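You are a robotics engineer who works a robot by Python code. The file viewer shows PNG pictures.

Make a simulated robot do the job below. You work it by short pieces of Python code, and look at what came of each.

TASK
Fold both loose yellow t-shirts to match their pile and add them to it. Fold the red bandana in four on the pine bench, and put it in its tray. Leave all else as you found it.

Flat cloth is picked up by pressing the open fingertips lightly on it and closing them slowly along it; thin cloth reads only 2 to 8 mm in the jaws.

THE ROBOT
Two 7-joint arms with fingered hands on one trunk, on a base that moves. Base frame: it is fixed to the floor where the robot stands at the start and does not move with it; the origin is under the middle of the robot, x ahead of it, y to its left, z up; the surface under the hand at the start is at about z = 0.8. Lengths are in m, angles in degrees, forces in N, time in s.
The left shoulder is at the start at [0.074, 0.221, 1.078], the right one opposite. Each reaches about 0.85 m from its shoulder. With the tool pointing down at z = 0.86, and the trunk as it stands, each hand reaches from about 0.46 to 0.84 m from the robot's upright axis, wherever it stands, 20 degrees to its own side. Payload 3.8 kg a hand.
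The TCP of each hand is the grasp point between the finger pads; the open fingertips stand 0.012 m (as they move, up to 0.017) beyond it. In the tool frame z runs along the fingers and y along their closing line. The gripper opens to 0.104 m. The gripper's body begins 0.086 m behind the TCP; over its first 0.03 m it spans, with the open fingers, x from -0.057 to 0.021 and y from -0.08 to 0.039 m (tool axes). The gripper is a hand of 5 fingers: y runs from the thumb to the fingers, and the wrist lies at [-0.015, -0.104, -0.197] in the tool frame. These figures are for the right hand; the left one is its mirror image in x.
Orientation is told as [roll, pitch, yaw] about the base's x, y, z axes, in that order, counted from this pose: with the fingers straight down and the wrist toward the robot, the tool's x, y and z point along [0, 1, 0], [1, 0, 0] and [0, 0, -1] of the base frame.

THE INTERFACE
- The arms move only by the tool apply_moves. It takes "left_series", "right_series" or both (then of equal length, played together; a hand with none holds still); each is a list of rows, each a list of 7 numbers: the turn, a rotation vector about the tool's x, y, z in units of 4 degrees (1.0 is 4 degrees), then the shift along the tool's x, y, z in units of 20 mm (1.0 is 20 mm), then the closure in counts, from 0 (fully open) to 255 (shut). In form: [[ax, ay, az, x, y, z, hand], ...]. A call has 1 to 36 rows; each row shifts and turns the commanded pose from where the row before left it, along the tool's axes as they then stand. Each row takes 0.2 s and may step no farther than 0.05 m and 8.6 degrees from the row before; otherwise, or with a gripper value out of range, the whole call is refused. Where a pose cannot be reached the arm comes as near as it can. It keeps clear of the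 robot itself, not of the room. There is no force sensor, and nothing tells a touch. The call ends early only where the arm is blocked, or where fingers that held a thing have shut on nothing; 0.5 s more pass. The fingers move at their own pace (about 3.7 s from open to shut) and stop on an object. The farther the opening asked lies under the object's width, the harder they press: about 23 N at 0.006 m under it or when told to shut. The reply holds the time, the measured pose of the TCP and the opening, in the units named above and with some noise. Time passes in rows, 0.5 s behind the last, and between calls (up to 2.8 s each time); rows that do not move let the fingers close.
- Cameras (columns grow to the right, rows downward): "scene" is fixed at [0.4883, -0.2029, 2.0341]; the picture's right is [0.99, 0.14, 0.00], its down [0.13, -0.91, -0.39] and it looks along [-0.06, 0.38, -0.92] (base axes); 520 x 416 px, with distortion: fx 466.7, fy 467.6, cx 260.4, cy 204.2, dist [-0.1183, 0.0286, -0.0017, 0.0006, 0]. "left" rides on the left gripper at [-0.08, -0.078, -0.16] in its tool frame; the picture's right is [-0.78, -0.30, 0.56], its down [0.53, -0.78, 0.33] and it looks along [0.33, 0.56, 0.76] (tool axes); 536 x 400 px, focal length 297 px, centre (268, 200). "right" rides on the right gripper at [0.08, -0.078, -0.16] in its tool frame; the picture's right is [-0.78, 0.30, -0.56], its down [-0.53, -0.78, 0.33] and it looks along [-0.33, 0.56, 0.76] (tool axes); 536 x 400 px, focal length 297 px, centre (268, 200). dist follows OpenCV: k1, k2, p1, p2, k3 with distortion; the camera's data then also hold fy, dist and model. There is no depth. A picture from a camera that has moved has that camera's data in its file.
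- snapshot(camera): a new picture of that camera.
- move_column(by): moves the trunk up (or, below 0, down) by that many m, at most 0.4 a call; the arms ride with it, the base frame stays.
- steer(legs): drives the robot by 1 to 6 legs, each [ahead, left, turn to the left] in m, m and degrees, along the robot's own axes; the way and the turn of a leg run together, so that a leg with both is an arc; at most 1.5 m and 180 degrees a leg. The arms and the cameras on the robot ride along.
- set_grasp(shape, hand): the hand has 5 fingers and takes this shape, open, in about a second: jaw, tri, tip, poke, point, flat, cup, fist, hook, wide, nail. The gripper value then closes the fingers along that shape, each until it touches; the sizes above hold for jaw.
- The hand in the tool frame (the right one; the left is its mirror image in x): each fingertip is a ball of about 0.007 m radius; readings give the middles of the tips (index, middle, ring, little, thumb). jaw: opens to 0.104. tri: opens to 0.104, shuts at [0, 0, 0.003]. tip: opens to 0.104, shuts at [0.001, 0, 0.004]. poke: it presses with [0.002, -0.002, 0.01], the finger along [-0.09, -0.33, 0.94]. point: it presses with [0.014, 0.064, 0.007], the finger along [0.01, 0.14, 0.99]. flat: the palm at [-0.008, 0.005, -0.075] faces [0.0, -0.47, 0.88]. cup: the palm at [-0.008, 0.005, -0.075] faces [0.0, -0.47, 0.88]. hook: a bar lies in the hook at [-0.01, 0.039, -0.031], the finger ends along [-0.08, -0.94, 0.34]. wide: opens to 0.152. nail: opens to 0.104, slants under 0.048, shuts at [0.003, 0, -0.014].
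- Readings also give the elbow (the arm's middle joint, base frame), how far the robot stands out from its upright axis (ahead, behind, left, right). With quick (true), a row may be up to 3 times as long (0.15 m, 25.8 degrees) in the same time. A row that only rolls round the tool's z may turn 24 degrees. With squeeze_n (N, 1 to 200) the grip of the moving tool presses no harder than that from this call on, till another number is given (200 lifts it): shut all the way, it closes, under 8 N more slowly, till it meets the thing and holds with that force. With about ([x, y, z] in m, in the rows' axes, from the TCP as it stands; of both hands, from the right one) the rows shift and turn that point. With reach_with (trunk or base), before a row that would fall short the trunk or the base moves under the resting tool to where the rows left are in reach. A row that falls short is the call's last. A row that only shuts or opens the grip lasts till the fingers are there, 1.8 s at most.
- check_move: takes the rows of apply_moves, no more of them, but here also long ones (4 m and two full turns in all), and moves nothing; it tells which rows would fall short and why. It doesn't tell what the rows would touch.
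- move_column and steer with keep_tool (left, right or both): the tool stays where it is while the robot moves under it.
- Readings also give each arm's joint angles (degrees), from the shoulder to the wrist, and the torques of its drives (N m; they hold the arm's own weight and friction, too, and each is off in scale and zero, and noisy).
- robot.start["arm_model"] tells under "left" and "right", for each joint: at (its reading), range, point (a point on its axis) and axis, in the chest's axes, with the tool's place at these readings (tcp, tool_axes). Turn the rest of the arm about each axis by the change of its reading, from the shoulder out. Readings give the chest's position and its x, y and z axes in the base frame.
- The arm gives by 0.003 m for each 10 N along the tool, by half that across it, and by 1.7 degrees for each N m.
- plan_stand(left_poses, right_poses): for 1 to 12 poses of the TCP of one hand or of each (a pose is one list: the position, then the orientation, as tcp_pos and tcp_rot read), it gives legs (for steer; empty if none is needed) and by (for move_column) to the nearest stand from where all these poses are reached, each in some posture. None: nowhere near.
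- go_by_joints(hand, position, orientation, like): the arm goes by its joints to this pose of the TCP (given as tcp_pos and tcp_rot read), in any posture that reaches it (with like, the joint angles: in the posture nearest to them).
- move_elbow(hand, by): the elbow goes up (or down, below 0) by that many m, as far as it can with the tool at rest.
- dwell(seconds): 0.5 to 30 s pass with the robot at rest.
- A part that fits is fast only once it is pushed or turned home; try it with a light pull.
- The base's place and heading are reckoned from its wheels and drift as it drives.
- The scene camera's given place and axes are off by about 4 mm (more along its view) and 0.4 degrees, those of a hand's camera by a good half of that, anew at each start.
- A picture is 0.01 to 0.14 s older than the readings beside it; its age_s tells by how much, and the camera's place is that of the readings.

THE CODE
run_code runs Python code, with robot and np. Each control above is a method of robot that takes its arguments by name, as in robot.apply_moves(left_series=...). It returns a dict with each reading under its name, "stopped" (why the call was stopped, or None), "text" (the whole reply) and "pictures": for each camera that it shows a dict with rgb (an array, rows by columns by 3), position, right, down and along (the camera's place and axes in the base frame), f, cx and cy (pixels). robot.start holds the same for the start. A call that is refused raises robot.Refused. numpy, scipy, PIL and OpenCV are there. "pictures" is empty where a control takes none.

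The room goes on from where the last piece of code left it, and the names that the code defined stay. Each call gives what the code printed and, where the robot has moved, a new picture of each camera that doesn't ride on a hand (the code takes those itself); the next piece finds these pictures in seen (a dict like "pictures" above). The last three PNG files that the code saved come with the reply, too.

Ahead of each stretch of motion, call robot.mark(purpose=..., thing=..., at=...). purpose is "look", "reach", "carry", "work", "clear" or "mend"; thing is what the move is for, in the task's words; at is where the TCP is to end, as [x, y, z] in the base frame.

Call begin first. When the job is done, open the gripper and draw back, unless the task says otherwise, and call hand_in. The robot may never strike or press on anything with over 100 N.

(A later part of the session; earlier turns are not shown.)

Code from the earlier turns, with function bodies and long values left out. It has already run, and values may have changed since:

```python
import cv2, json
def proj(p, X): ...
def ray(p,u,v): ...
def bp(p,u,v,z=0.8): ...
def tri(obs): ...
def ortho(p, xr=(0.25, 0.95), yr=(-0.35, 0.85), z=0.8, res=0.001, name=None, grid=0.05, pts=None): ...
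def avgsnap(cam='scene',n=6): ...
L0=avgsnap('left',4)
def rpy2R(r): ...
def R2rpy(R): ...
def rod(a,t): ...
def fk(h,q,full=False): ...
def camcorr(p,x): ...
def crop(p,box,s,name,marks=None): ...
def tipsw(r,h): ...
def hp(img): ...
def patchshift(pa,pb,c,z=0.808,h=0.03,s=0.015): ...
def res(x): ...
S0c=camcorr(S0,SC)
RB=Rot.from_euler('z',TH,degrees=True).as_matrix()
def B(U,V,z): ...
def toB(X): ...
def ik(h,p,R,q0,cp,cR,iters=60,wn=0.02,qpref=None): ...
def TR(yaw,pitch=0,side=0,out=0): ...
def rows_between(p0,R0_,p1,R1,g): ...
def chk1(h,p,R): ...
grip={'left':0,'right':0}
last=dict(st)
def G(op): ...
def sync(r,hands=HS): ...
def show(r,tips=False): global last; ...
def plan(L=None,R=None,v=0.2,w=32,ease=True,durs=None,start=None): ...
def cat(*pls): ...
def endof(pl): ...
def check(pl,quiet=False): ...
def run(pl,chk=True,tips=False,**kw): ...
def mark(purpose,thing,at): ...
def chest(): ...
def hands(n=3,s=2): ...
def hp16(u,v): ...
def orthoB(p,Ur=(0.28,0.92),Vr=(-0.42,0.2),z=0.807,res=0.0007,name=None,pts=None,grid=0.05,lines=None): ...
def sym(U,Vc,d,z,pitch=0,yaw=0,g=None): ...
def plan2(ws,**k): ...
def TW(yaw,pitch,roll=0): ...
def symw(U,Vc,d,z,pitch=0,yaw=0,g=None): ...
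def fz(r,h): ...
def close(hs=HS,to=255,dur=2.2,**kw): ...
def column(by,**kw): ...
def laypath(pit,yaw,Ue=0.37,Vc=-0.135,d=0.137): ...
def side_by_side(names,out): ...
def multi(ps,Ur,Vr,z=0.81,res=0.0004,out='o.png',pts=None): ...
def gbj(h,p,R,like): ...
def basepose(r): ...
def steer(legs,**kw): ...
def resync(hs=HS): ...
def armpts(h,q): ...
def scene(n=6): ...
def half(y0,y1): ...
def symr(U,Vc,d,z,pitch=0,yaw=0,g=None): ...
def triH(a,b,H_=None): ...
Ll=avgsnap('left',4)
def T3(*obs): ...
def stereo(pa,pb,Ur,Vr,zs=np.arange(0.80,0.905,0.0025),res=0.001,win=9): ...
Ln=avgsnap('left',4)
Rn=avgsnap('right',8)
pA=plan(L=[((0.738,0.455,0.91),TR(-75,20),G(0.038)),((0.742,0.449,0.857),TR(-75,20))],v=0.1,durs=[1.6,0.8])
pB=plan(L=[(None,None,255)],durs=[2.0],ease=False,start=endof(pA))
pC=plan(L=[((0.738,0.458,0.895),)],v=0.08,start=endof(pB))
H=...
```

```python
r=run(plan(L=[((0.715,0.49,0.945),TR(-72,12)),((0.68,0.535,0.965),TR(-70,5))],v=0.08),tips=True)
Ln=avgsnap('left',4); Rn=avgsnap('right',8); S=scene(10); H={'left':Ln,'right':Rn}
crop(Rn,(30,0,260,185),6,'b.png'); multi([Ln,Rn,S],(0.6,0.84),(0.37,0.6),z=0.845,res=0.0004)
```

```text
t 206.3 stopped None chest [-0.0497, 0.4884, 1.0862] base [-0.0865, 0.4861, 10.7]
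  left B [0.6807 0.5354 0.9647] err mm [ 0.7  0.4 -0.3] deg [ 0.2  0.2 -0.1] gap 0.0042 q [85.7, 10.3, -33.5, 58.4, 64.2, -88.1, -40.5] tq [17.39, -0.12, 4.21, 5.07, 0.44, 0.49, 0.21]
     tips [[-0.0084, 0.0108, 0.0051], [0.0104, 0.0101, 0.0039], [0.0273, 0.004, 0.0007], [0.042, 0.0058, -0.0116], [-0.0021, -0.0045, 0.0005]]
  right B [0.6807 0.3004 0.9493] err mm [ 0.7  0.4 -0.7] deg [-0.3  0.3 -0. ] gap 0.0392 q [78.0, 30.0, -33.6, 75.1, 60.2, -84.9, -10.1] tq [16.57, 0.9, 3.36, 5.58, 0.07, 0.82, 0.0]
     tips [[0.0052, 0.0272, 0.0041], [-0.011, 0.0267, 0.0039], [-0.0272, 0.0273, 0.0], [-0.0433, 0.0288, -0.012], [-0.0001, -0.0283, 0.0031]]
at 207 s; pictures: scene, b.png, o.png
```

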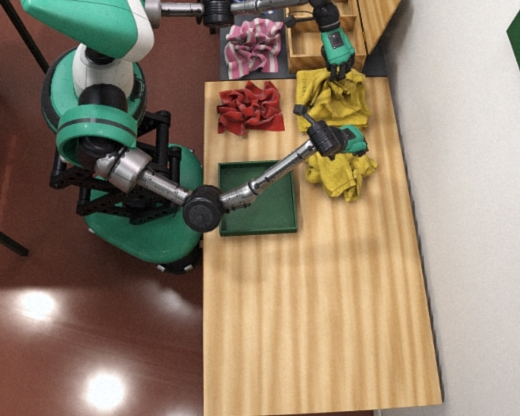

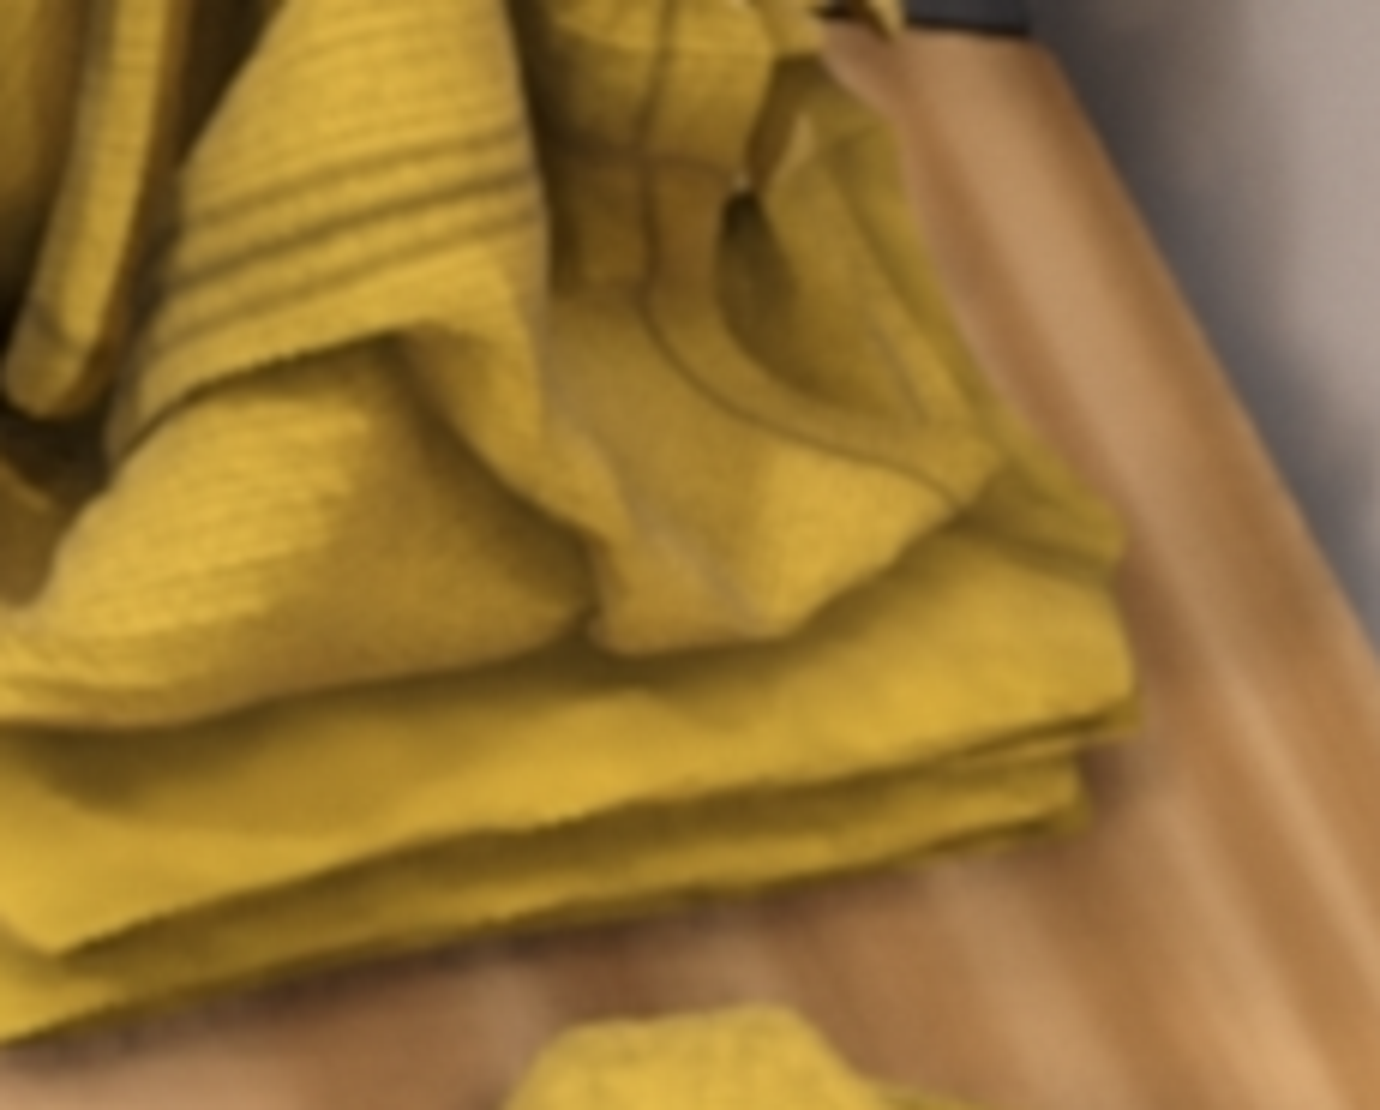

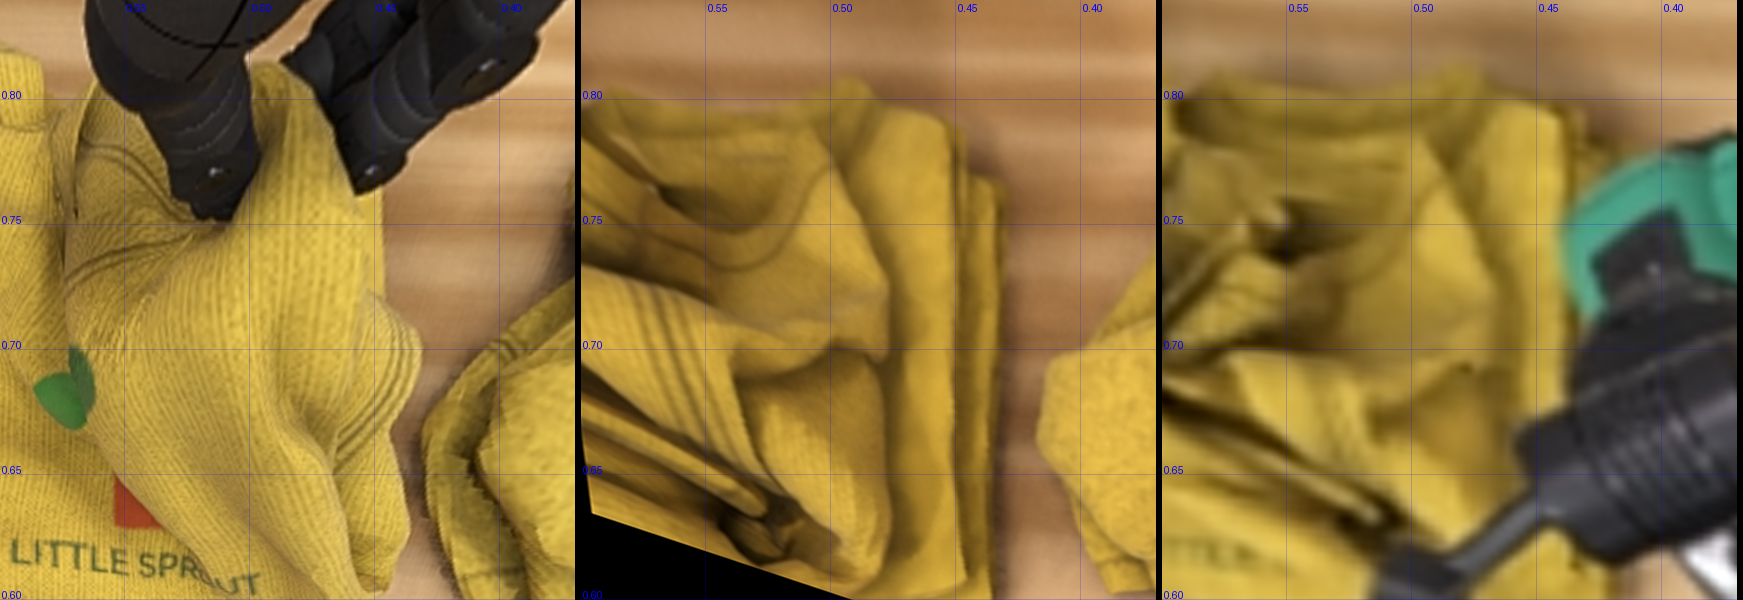

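```python
r=run(plan(L=[((0.715,0.555,0.925),TR(-72,12)),((0.738,0.535,0.89),TR(-75,18)),((0.748,0.468,0.872),TR(-75,20))],v=0.07),tips=True)
Ln=avgsnap('left',4); Rn=avgsnap('right',8); S=scene(10); H={'left':Ln,'right':Rn}
crop(Rn,(0,0,260,185),5,'b.png'); multi([Ln,Rn,S],(0.57,0.84),(0.37,0.68),z=0.855,res=0.0005)
```

```text
t 210.5 stopped None chest [-0.0498, 0.4882, 1.0862] base [-0.0865, 0.4861, 10.7]
  left B [0.7485 0.4684 0.872 ] err mm [0.5 0.4 0. ] deg [ 0.2  0.1 -0.1] gap 0.0042 q [83.4, -0.9, -36.5, 39.6, 58.4, -63.6, -60.6] tq [17.66, -1.2, 2.65, 6.01, 0.37, 0.69, 0.24]
     tips [[-0.0084, 0.0108, 0.0051], [0.0104, 0.0101, 0.0039], [0.0273, 0.004, 0.0007], [0.042, 0.0058, -0.0116], [-0.0021, -0.0045, 0.0005]]
  right B [0.6804 0.3003 0.9494] err mm [ 0.4  0.3 -0.6] deg [-0.4  0.3 -0. ] gap 0.0392 q [78.0, 30.0, -33.6, 75.1, 60.2, -84.9, -10.1] tq [16.51, 0.9, 3.52, 5.59, 0.11, 0.83, 0.0]
     tips [[0.0052, 0.0272, 0.0041], [-0.011, 0.0267, 0.0039], [-0.0272, 0.0273, 0.0], [-0.0433, 0.0288, -0.012], [-0.0001, -0.0283, 0.0031]]
at 211 s; pictures: scene, b.png, o.png
```

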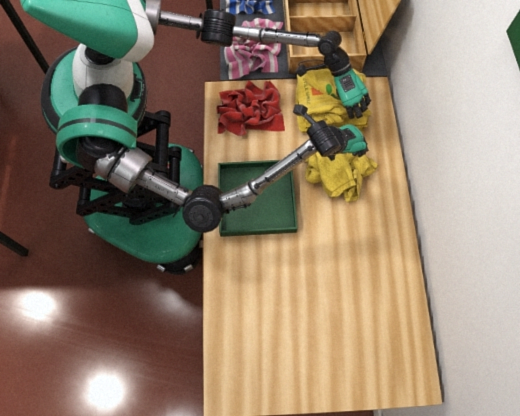

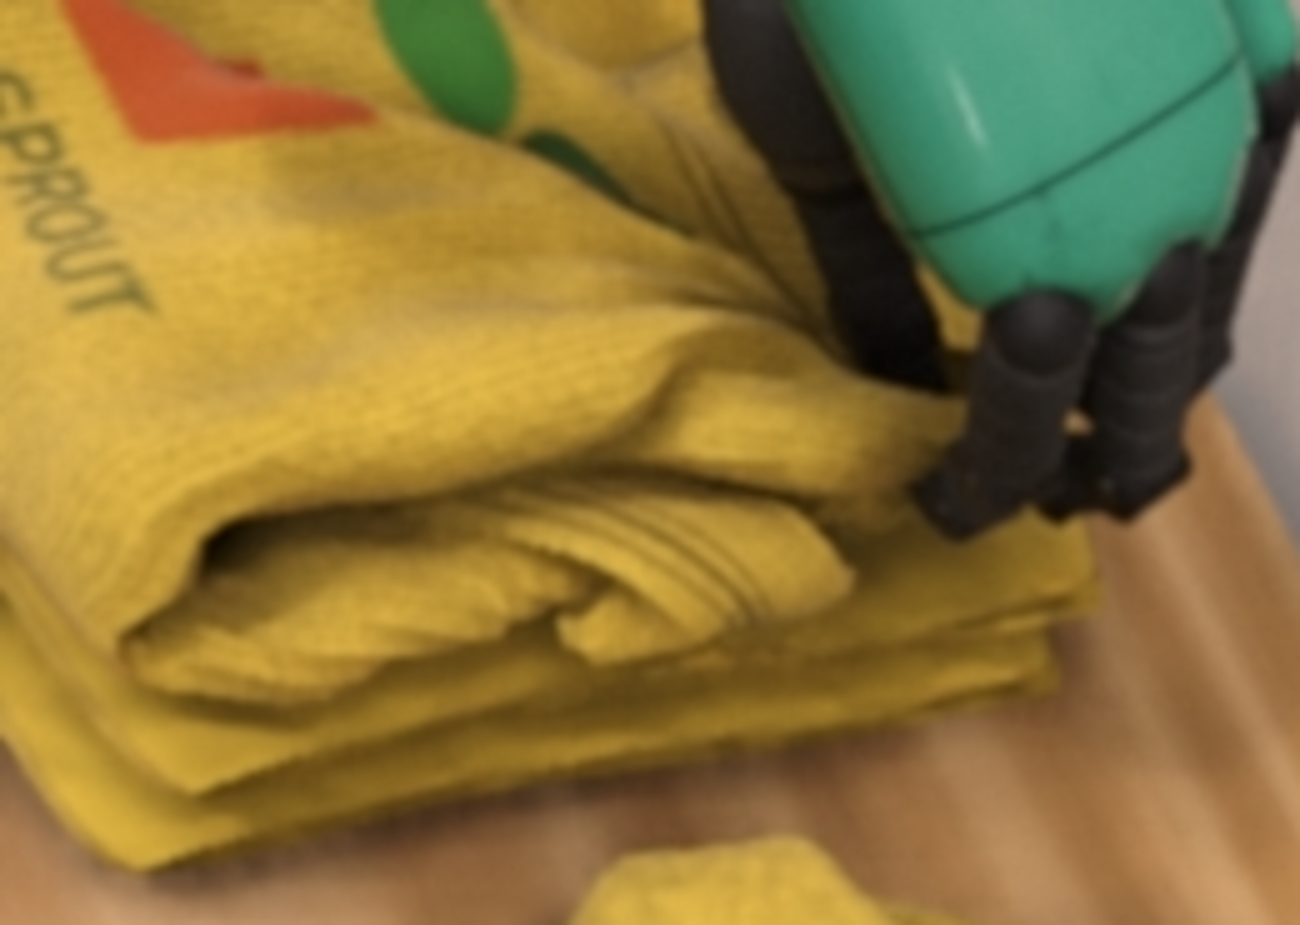

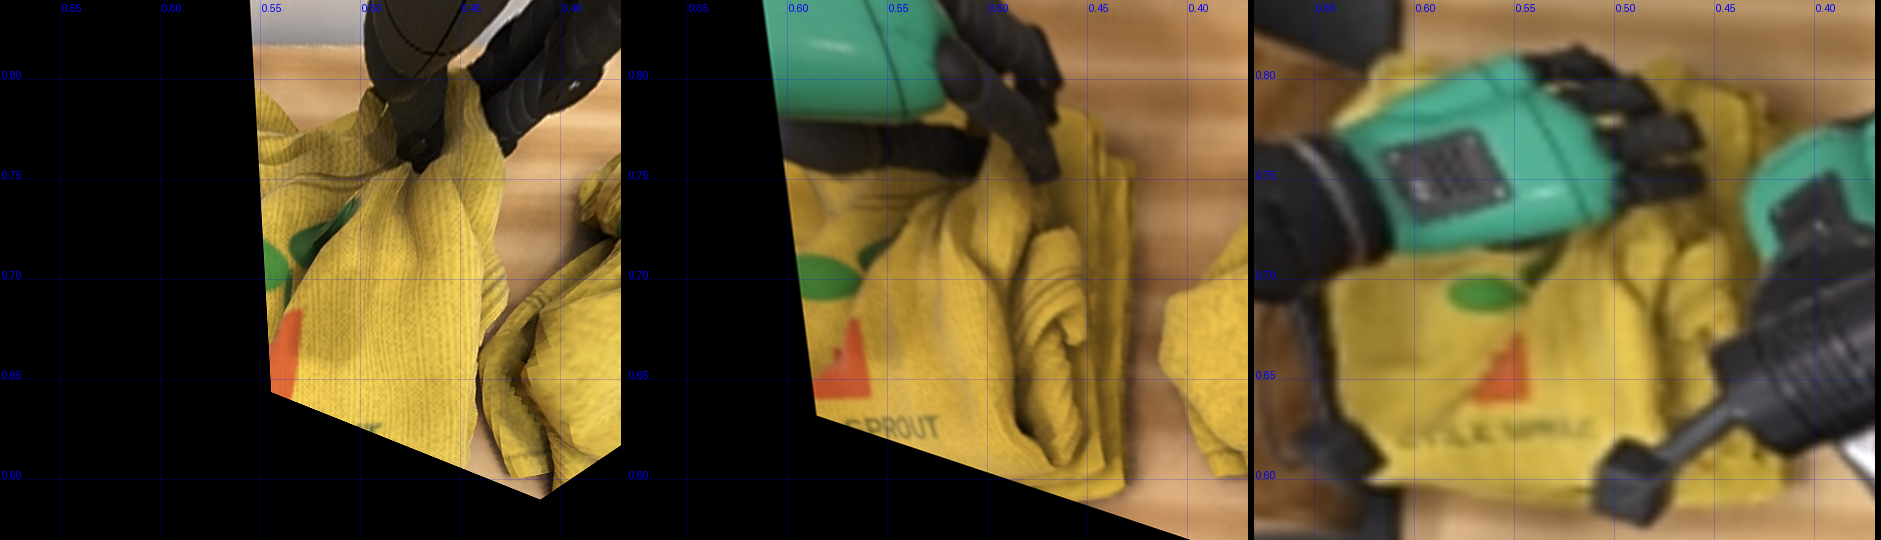

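```python
p1=plan(L=[((0.752,0.450,0.868),TR(-75,20))],v=0.04)
p2=plan(L=[((0.752,0.450,0.868),None,G(0.03)),((0.745,0.452,0.915),None,G(0.036)),((0.63,0.60,0.99),TR(-40,8))],v=0.13,durs=[1.2,None,None],start=endof(p1))
if check(cat(p1,p2)):
    r=run(p1); mark('clear','folded t-shirt',(0.63,0.60,0.99)); r=run(p2)
    Ln=avgsnap('left',4); Rn=avgsnap('right',8); S=scene(10); H=hands()
    multi([Ln,Rn,S],(0.57,0.84),(0.37,0.68),z=0.865,res=0.0005)
```

```text
check 24 rows: every row is in reach
t 212.0 stopped None chest [-0.0499, 0.4883, 1.0864] base [-0.0865, 0.4861, 10.7]
  left B [0.752  0.4511 0.8678] err mm [ 0.   1.1 -0.2] deg [ 0.2  0.1 -0.1] gap 0.0042 q [87.1, -3.0, -42.8, 32.7, 64.4, -59.6, -61.5] tq [17.91, -1.13, 3.18, 5.81, 0.39, 0.67, 0.19]
  right B [0.6806 0.3004 0.9494] err mm [ 0.6  0.4 -0.6] deg [-0.4  0.3 -0. ] gap 0.0392 q [78.0, 30.0, -33.6, 75.0, 60.2, -84.9, -10.1] tq [16.77, 0.82, 3.43, 5.51, 0.13, 0.84, 0.02]
t 217.1 stopped None chest [-0.0503, 0.4883, 1.087] base [-0.0865, 0.4861, 10.7]
  left B [0.6299 0.6007 0.9906] err mm [-0.1  0.7  0.6] deg [ 0.1  0.3 -0.1] gap 0.0354 q [77.0, 31.7, -37.3, 95.0, 58.7, -84.7, 0.9] tq [15.47, 0.44, 5.85, 2.94, -0.04, 0.71, 0.13]
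  right B [0.6805 0.3004 0.9495] err mm [ 0.5  0.4 -0.5] deg [-0.4  0.3 -0. ] gap 0.0392 q [77.9, 30.0, -33.6, 75.0, 60.2, -84.8, -10.2] tq [16.73, 0.96, 3.38, 5.72, 0.06, 0.84, 0.02]
at 217 s; pictures: scene, hands.png, o.png
```

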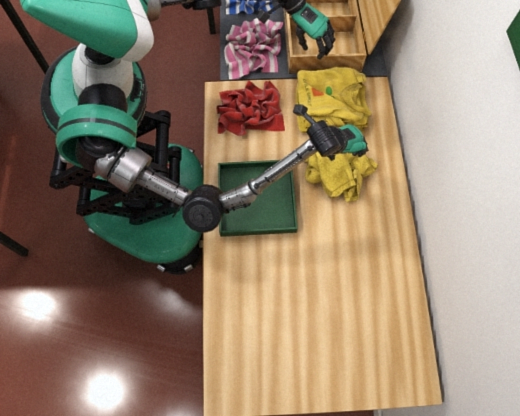

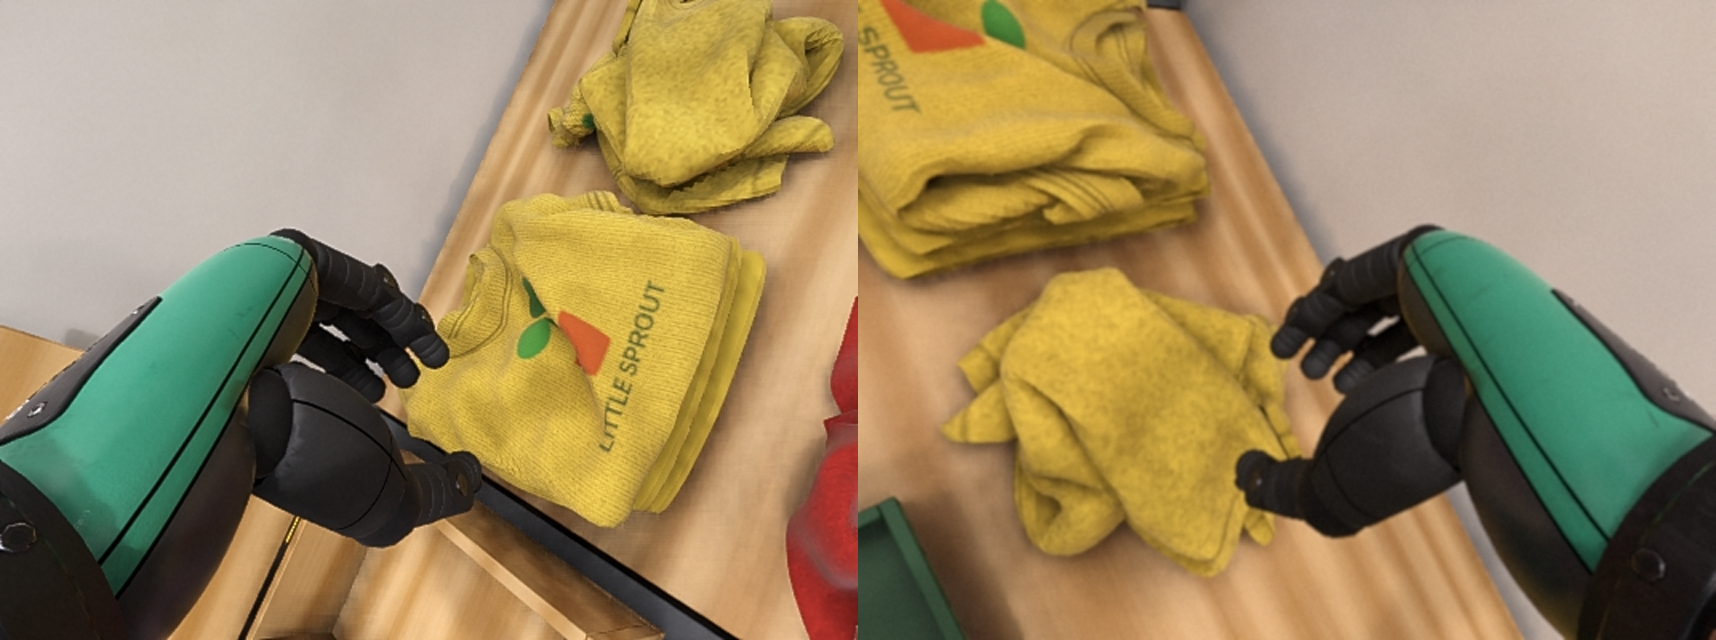

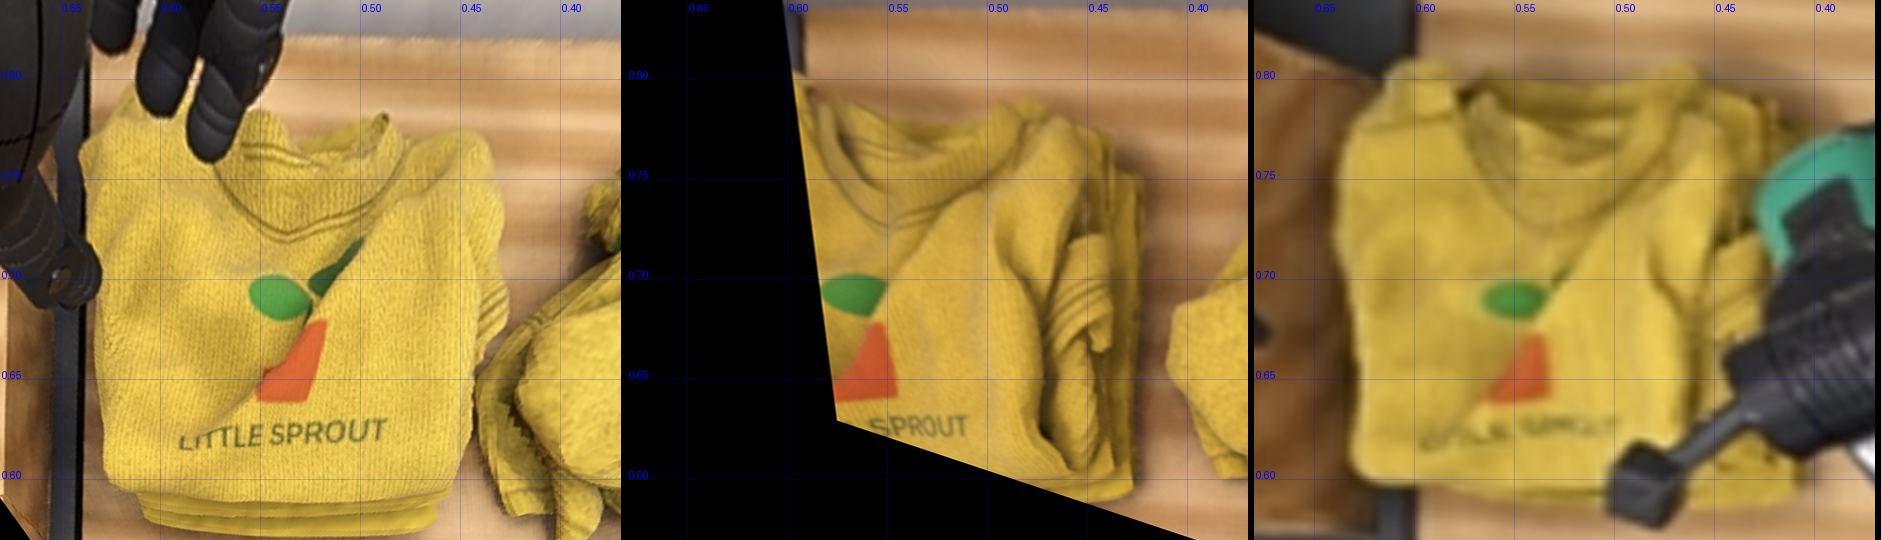

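```python
mark('work','folded t-shirt (pat flat)',(0.69,0.515,0.79))
r=robot.set_grasp(shape='flat',hand='right'); grip['right']=0; show(r,True); resync(['right'])
Rf=TW(8,28); tp=np.array(r['right_fingertips'])@Rf.T@RB; print(np.round(tp,3)); print(np.round(toB(Rf@np.array([-0.008,0.005,-0.075])),3))
pl=plan(L=[((0.58,0.68,1.0),TR(-35,8)),(None,)],R=[((0.685,0.44,0.90),TW(12,22)),((0.685,0.515,0.845),Rf)],v=0.13)
check(pl)
```

```text
t 218.0 stopped None chest [-0.0502, 0.4882, 1.087] base [-0.0865, 0.4861, 10.7]
  left B [0.6302 0.6004 0.9907] err mm [0.2 0.4 0.7] deg [0.2 0.3 0. ] gap 0.0354 q [77.1, 31.6, -37.4, 94.9, 58.7, -84.7, 0.8] tq [15.08, 0.74, 6.12, 3.12, -0.11, 0.8, 0.18]
     tips [[-0.0059, 0.0255, 0.0037], [0.0111, 0.0258, 0.0041], [0.028, 0.0245, 0.0017], [0.0425, 0.0279, -0.012], [-0.0004, -0.0256, 0.0027]]
  right B [0.6805 0.3004 0.9494] err mm [ 0.5  0.4 -0.6] deg [-0.4  0.3 -0. ] gap 0.0959 q [77.9, 30.0, -33.6, 75.0, 60.1, -84.8, -10.2] tq [16.71, 0.75, 3.57, 5.66, 0.14, 0.95, 0.02]
     tips [[0.0104, 0.0918, -0.0203], [-0.0107, 0.0991, -0.0125], [-0.0329, 0.0945, -0.0201], [-0.0542, 0.0711, -0.0312], [0.045, 0.0534, -0.0455]]
resync right [ 0.3  0.9 -1.1] vs measured [-0.2  0.4 -0.5]
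[[ 0.069  0.02   0.061]
 [ 0.082  0.001  0.058]
 [ 0.078 -0.022  0.062]
 [ 0.055 -0.047  0.061]
 [ 0.019  0.048  0.065]]
[-0.029 -0.012  0.069]
check 12 rows: every row is in reach
at 218 s; pictures: scene
```

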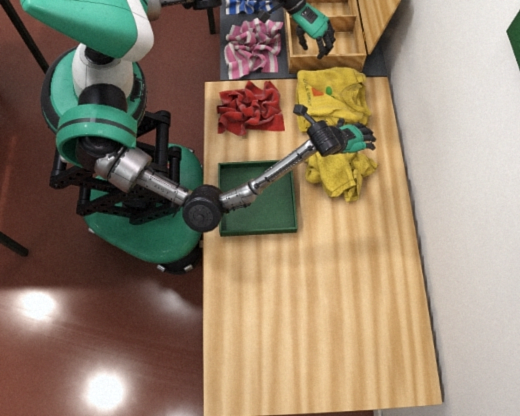

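```python
Rf=TW(8,34)
r=run(plan(L=[((0.58,0.68,1.0),TR(-35,8)),(None,)],R=[((0.69,0.44,0.92),TW(12,25)),((0.70,0.515,0.865),Rf)],v=0.13))
print(armpts('right',last['right_joint angles']))
q,e=ik('right',B(0.70,0.515,0.795),Rf,last['right_joint angles'],*chest()); print(np.round(q),armpts('right',q))
```

```text
t 220.8 stopped None chest [-0.0502, 0.4883, 1.0867] base [-0.0865, 0.4861, 10.7]
  left B [0.5802 0.6792 1.0008] err mm [ 0.2 -0.8  0.8] deg [0.1 0.3 0.1] gap 0.0354 q [68.9, 45.6, -27.6, 108.4, 65.0, -87.5, 4.1] tq [12.61, 3.03, 6.2, 2.22, -0.14, 0.81, 0.17]
  right B [0.6997 0.5155 0.8655] err mm [-0.3  0.5  0.5] deg [0.1 0.4 0.1] gap 0.0 q [57.0, 10.9, -49.6, 88.9, -9.7, -57.7, 50.8] tq [14.56, -2.95, 3.01, 7.37, -0.91, 0.92, 0.03]
[[0.08  0.268 1.078]
 [0.297 0.234 0.882]
 [0.507 0.472 0.971]]
[ 52.  10. -52.  83. -18. -50.  57.] [[0.08  0.268 1.078]
 [0.279 0.238 0.864]
 [0.507 0.473 0.9  ]]
at 221 s; pictures: scene
```

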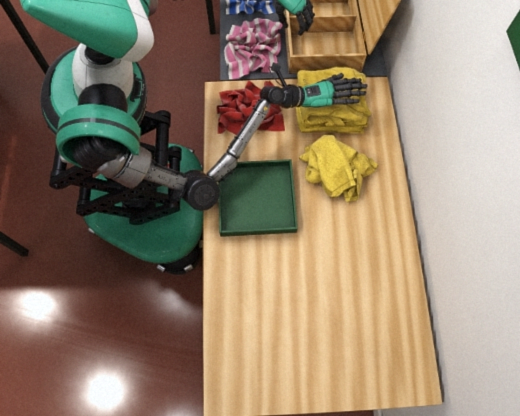

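```python
r=robot.move_elbow(hand='right',by=0.14); show(r); print(armpts('right',last['right_joint angles']))
r=run(plan(R=[((0.70,0.515,0.808),)],v=0.06)); print(fz(r,'right'),armpts('right',last['right_joint angles']))
r=run(plan(R=[((0.70,0.515,0.797),)],v=0.04,ease=False)); print(fz(r,'right'),armpts('right',last['right_joint angles']))
H=hands()
```

```text
t 222.4 stopped None chest [-0.0503, 0.4882, 1.0872] base [-0.0865, 0.4861, 10.7]
  left B [0.5803 0.6792 1.0003] err mm [ 0.3 -0.8  0.3] deg [0.1 0.2 0.1] gap 0.0354 q [68.8, 45.6, -27.6, 108.4, 65.0, -87.4, 4.1] tq [13.37, 3.47, 6.35, 2.3, -0.12, 0.73, 0.18]
  right B [0.6997 0.5148 0.8657] err mm [-0.3 -0.2  0.7] deg [ 0.   0.1 -0. ] gap 0.0 q [92.2, 22.3, -94.2, 88.9, 7.4, -58.4, 88.4] tq [15.67, -1.37, 6.32, 2.33, -1.01, 0.03, -0.02]
[[0.08  0.268 1.079]
 [0.356 0.184 1.024]
 [0.507 0.472 0.972]]
t 224.4 stopped None chest [-0.0504, 0.4883, 1.0873] base [-0.0865, 0.4861, 10.7]
  left B [0.5801 0.6793 1.0006] err mm [ 0.1 -0.7  0.6] deg [0.1 0.2 0.1] gap 0.0354 q [68.8, 45.6, -27.6, 108.4, 65.0, -87.4, 4.1] tq [13.04, 3.38, 6.14, 2.29, -0.12, 0.81, 0.19]
  right B [0.6995 0.5155 0.8094] err mm [-0.5  0.5  1.4] deg [ 0.1  0.2 -0.1] gap 0.0 q [87.1, 20.3, -96.8, 84.1, 0.3, -55.7, 93.7] tq [15.66, -1.47, 5.54, 2.35, -1.05, -0.06, 0.05]
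-20.59391999341488 [[0.08  0.268 1.079]
 [0.353 0.194 0.998]
 [0.507 0.473 0.915]]
t 225.4 stopped None chest [-0.0507, 0.4882, 1.0874] base [-0.0865, 0.4861, 10.7]
  left B [0.5799 0.6794 1.0008] err mm [-0.1 -0.6  0.8] deg [0.  0.3 0.1] gap 0.0354 q [68.8, 45.6, -27.6, 108.4, 65.0, -87.4, 4.1] tq [12.76, 3.04, 6.2, 2.23, -0.15, 0.8, 0.17]
  right B [0.6987 0.5156 0.7989] err mm [-1.3  0.6  1.9] deg [ 0.2  0.2 -0.1] gap 0.0 q [85.9, 19.9, -96.9, 83.1, -1.0, -55.2, 94.4] tq [14.93, -0.77, 4.41, 2.64, -0.66, -0.07, -0.02]
-18.986987907219813 [[0.08  0.268 1.079]
 [0.351 0.196 0.993]
 [0.506 0.473 0.905]]
at 226 s; pictures: scene, hands.png
```

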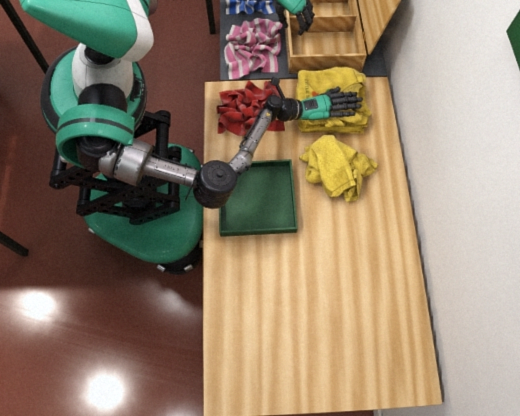

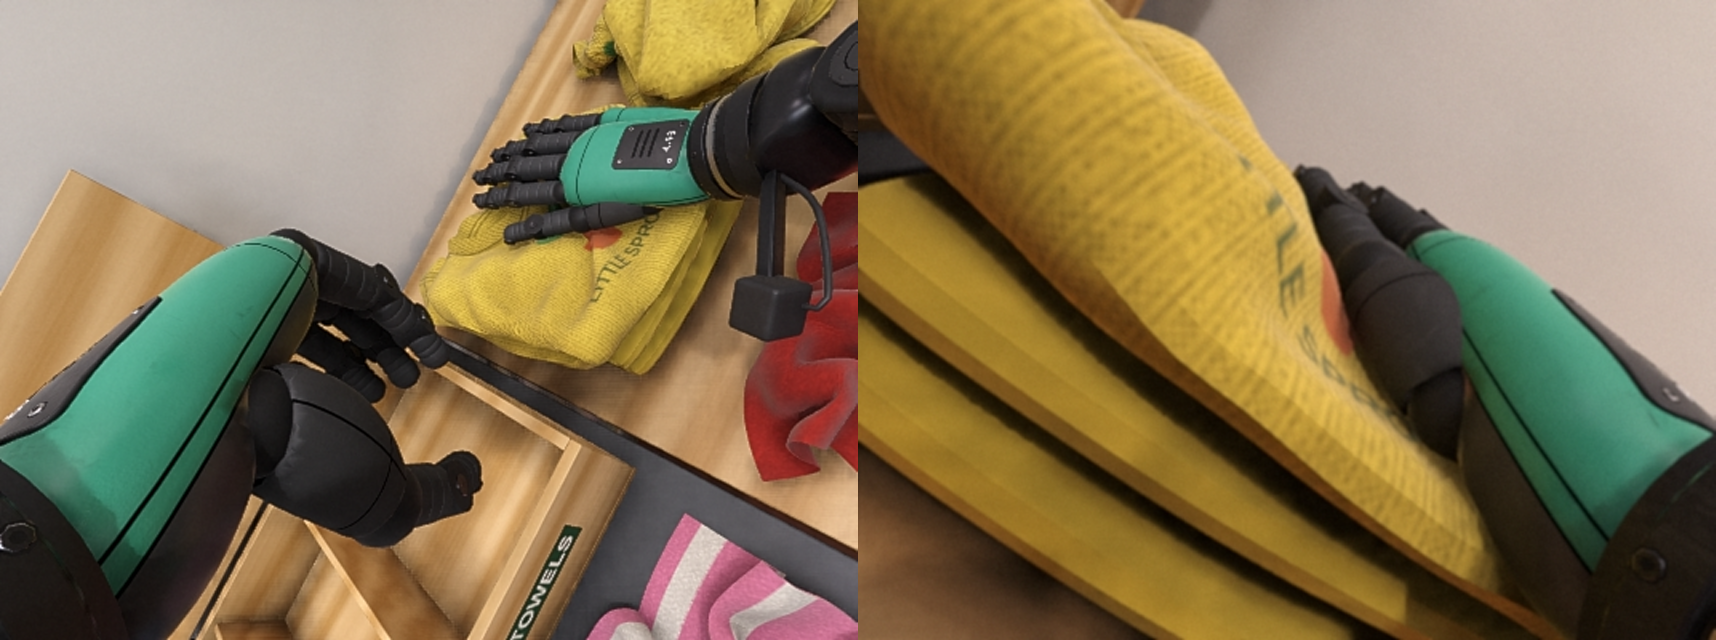

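```python
mark('clear','folded t-shirt',(0.62,0.25,0.99))
r=run(plan(R=[((0.70,0.51,0.86),),((0.66,0.40,0.95),TW(20,15)),((0.60,0.22,1.0),TW(30,0))],v=0.18))
r=robot.set_grasp(shape='jaw',hand='right'); grip['right']=0; show(r); resync(['right'])
Ln=avgsnap('left',4); Rn=avgsnap('right',8); S=scene(12); H=hands()
multi([Ln,S],(0.55,0.84),(0.37,0.68),z=0.865,res=0.0005)
```

```text
t 229.0 stopped None chest [-0.0498, 0.4881, 1.0862] base [-0.0865, 0.4861, 10.7]
  left B [0.5803 0.6802 1.0004] err mm [0.3 0.2 0.4] deg [0.1 0.2 0.1] gap 0.0354 q [68.9, 45.7, -27.5, 108.4, 65.1, -87.4, 4.0] tq [13.44, 2.97, 6.31, 2.39, -0.16, 0.79, 0.16]
  right B [0.6001 0.2196 0.9998] err mm [ 0.1 -0.4 -0.2] deg [ 0.   0.4 -0.1] gap 0.0 q [115.5, 64.3, -86.6, 93.9, 96.7, -67.3, 0.5] tq [12.69, -2.65, 6.09, 0.04, -0.13, 0.83, 0.02]
t 229.9 stopped None chest [-0.0498, 0.488, 1.0862] base [-0.0865, 0.4861, 10.7]
  left B [0.5802 0.6801 1.0006] err mm [0.2 0.1 0.6] deg [0.1 0.3 0.1] gap 0.0354 q [68.9, 45.7, -27.5, 108.4, 65.1, -87.4, 4.0] tq [12.95, 3.02, 6.16, 2.27, -0.14, 0.78, 0.16]
  right B [0.6001 0.2195 0.9996] err mm [ 0.1 -0.5 -0.4] deg [ 0.   0.4 -0.1] gap 0.1001 q [115.5, 64.2, -86.6, 93.8, 96.7, -67.3, 0.5] tq [12.89, -2.31, 6.11, 0.34, -0.04, 0.84, 0.0]
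resync right [ 0.3 -0.6  0.1] vs measured [ 0.2 -0.1  0.5]
at 230 s; pictures: scene, hands.png, o.png
```

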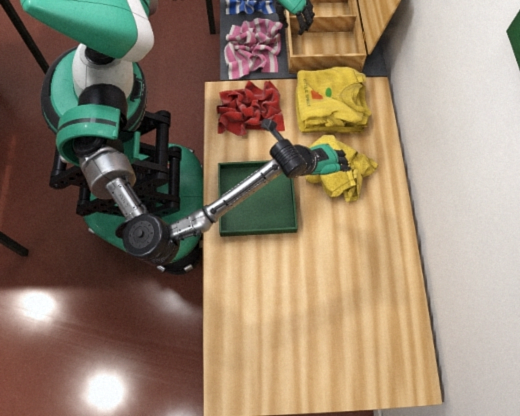

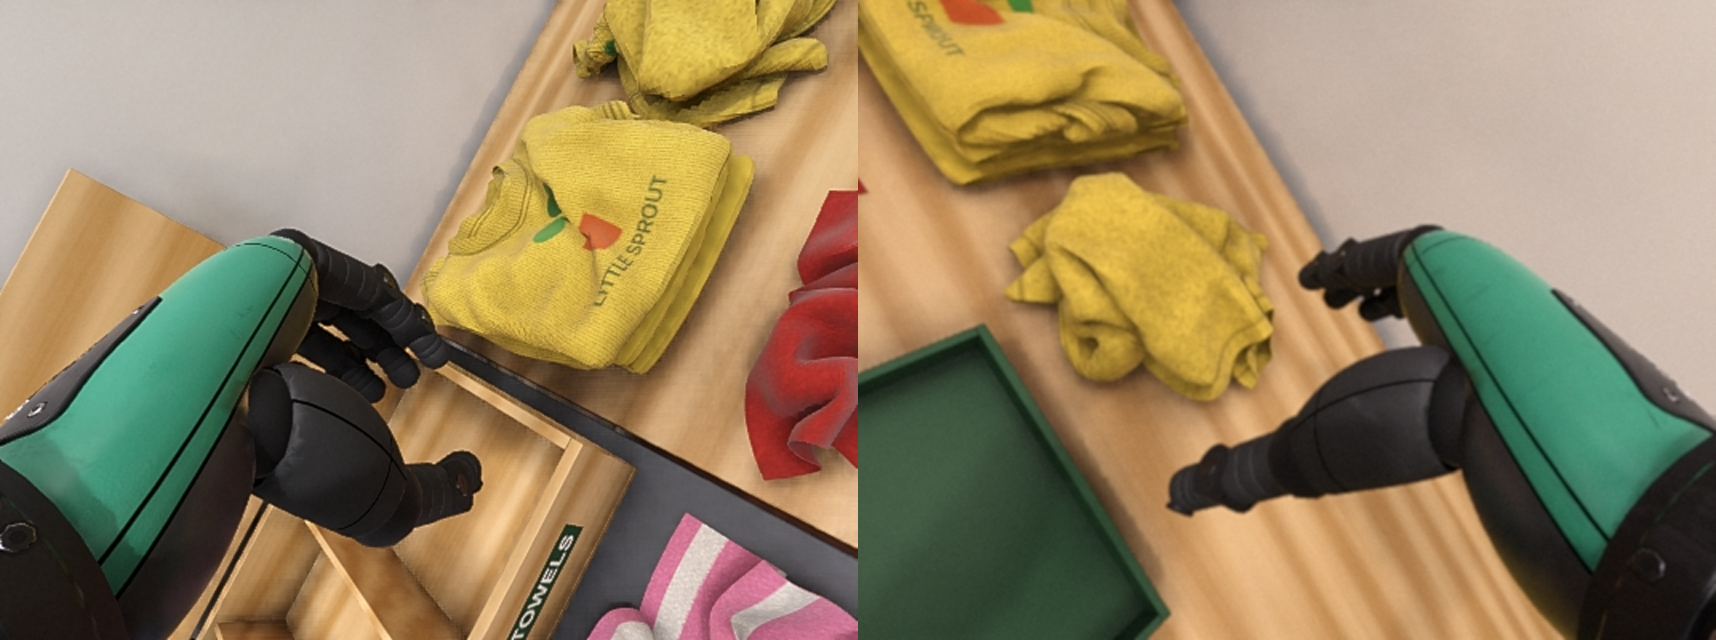

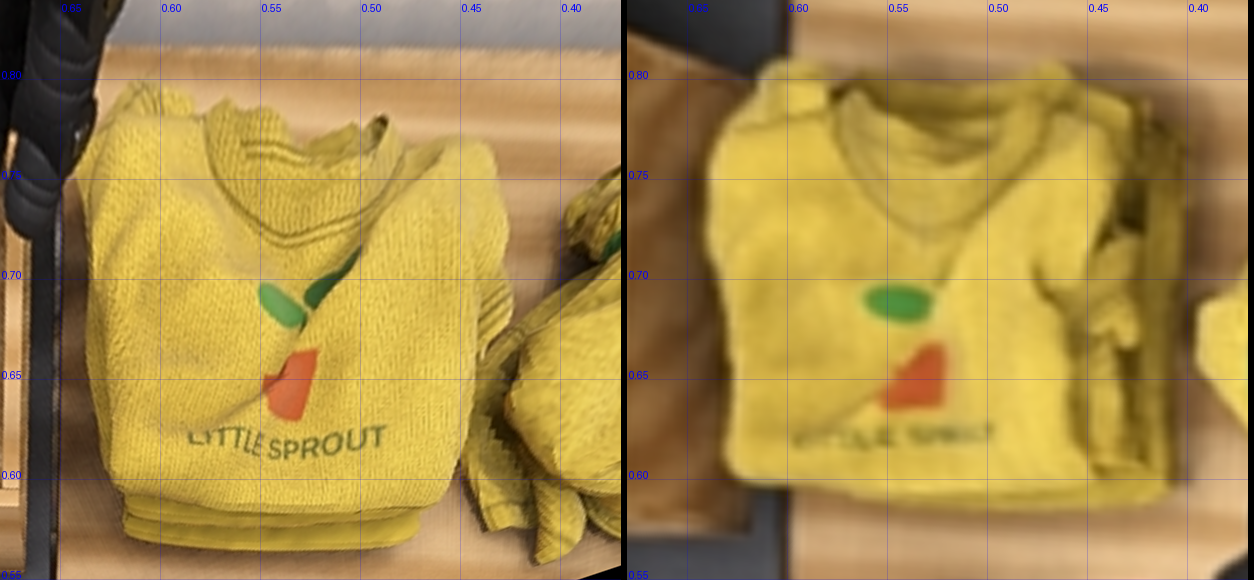

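```python
crop(Rn,(80,95,280,265),7,'a.png'); crop(L0,(245,60,370,210),8,'b.png')
multi([Rn,S0c,L0],(0.57,0.85),(0.16,0.45),z=0.84,res=0.0005)
```

```text
at 230 s; pictures: a.png, b.png, o.png
```

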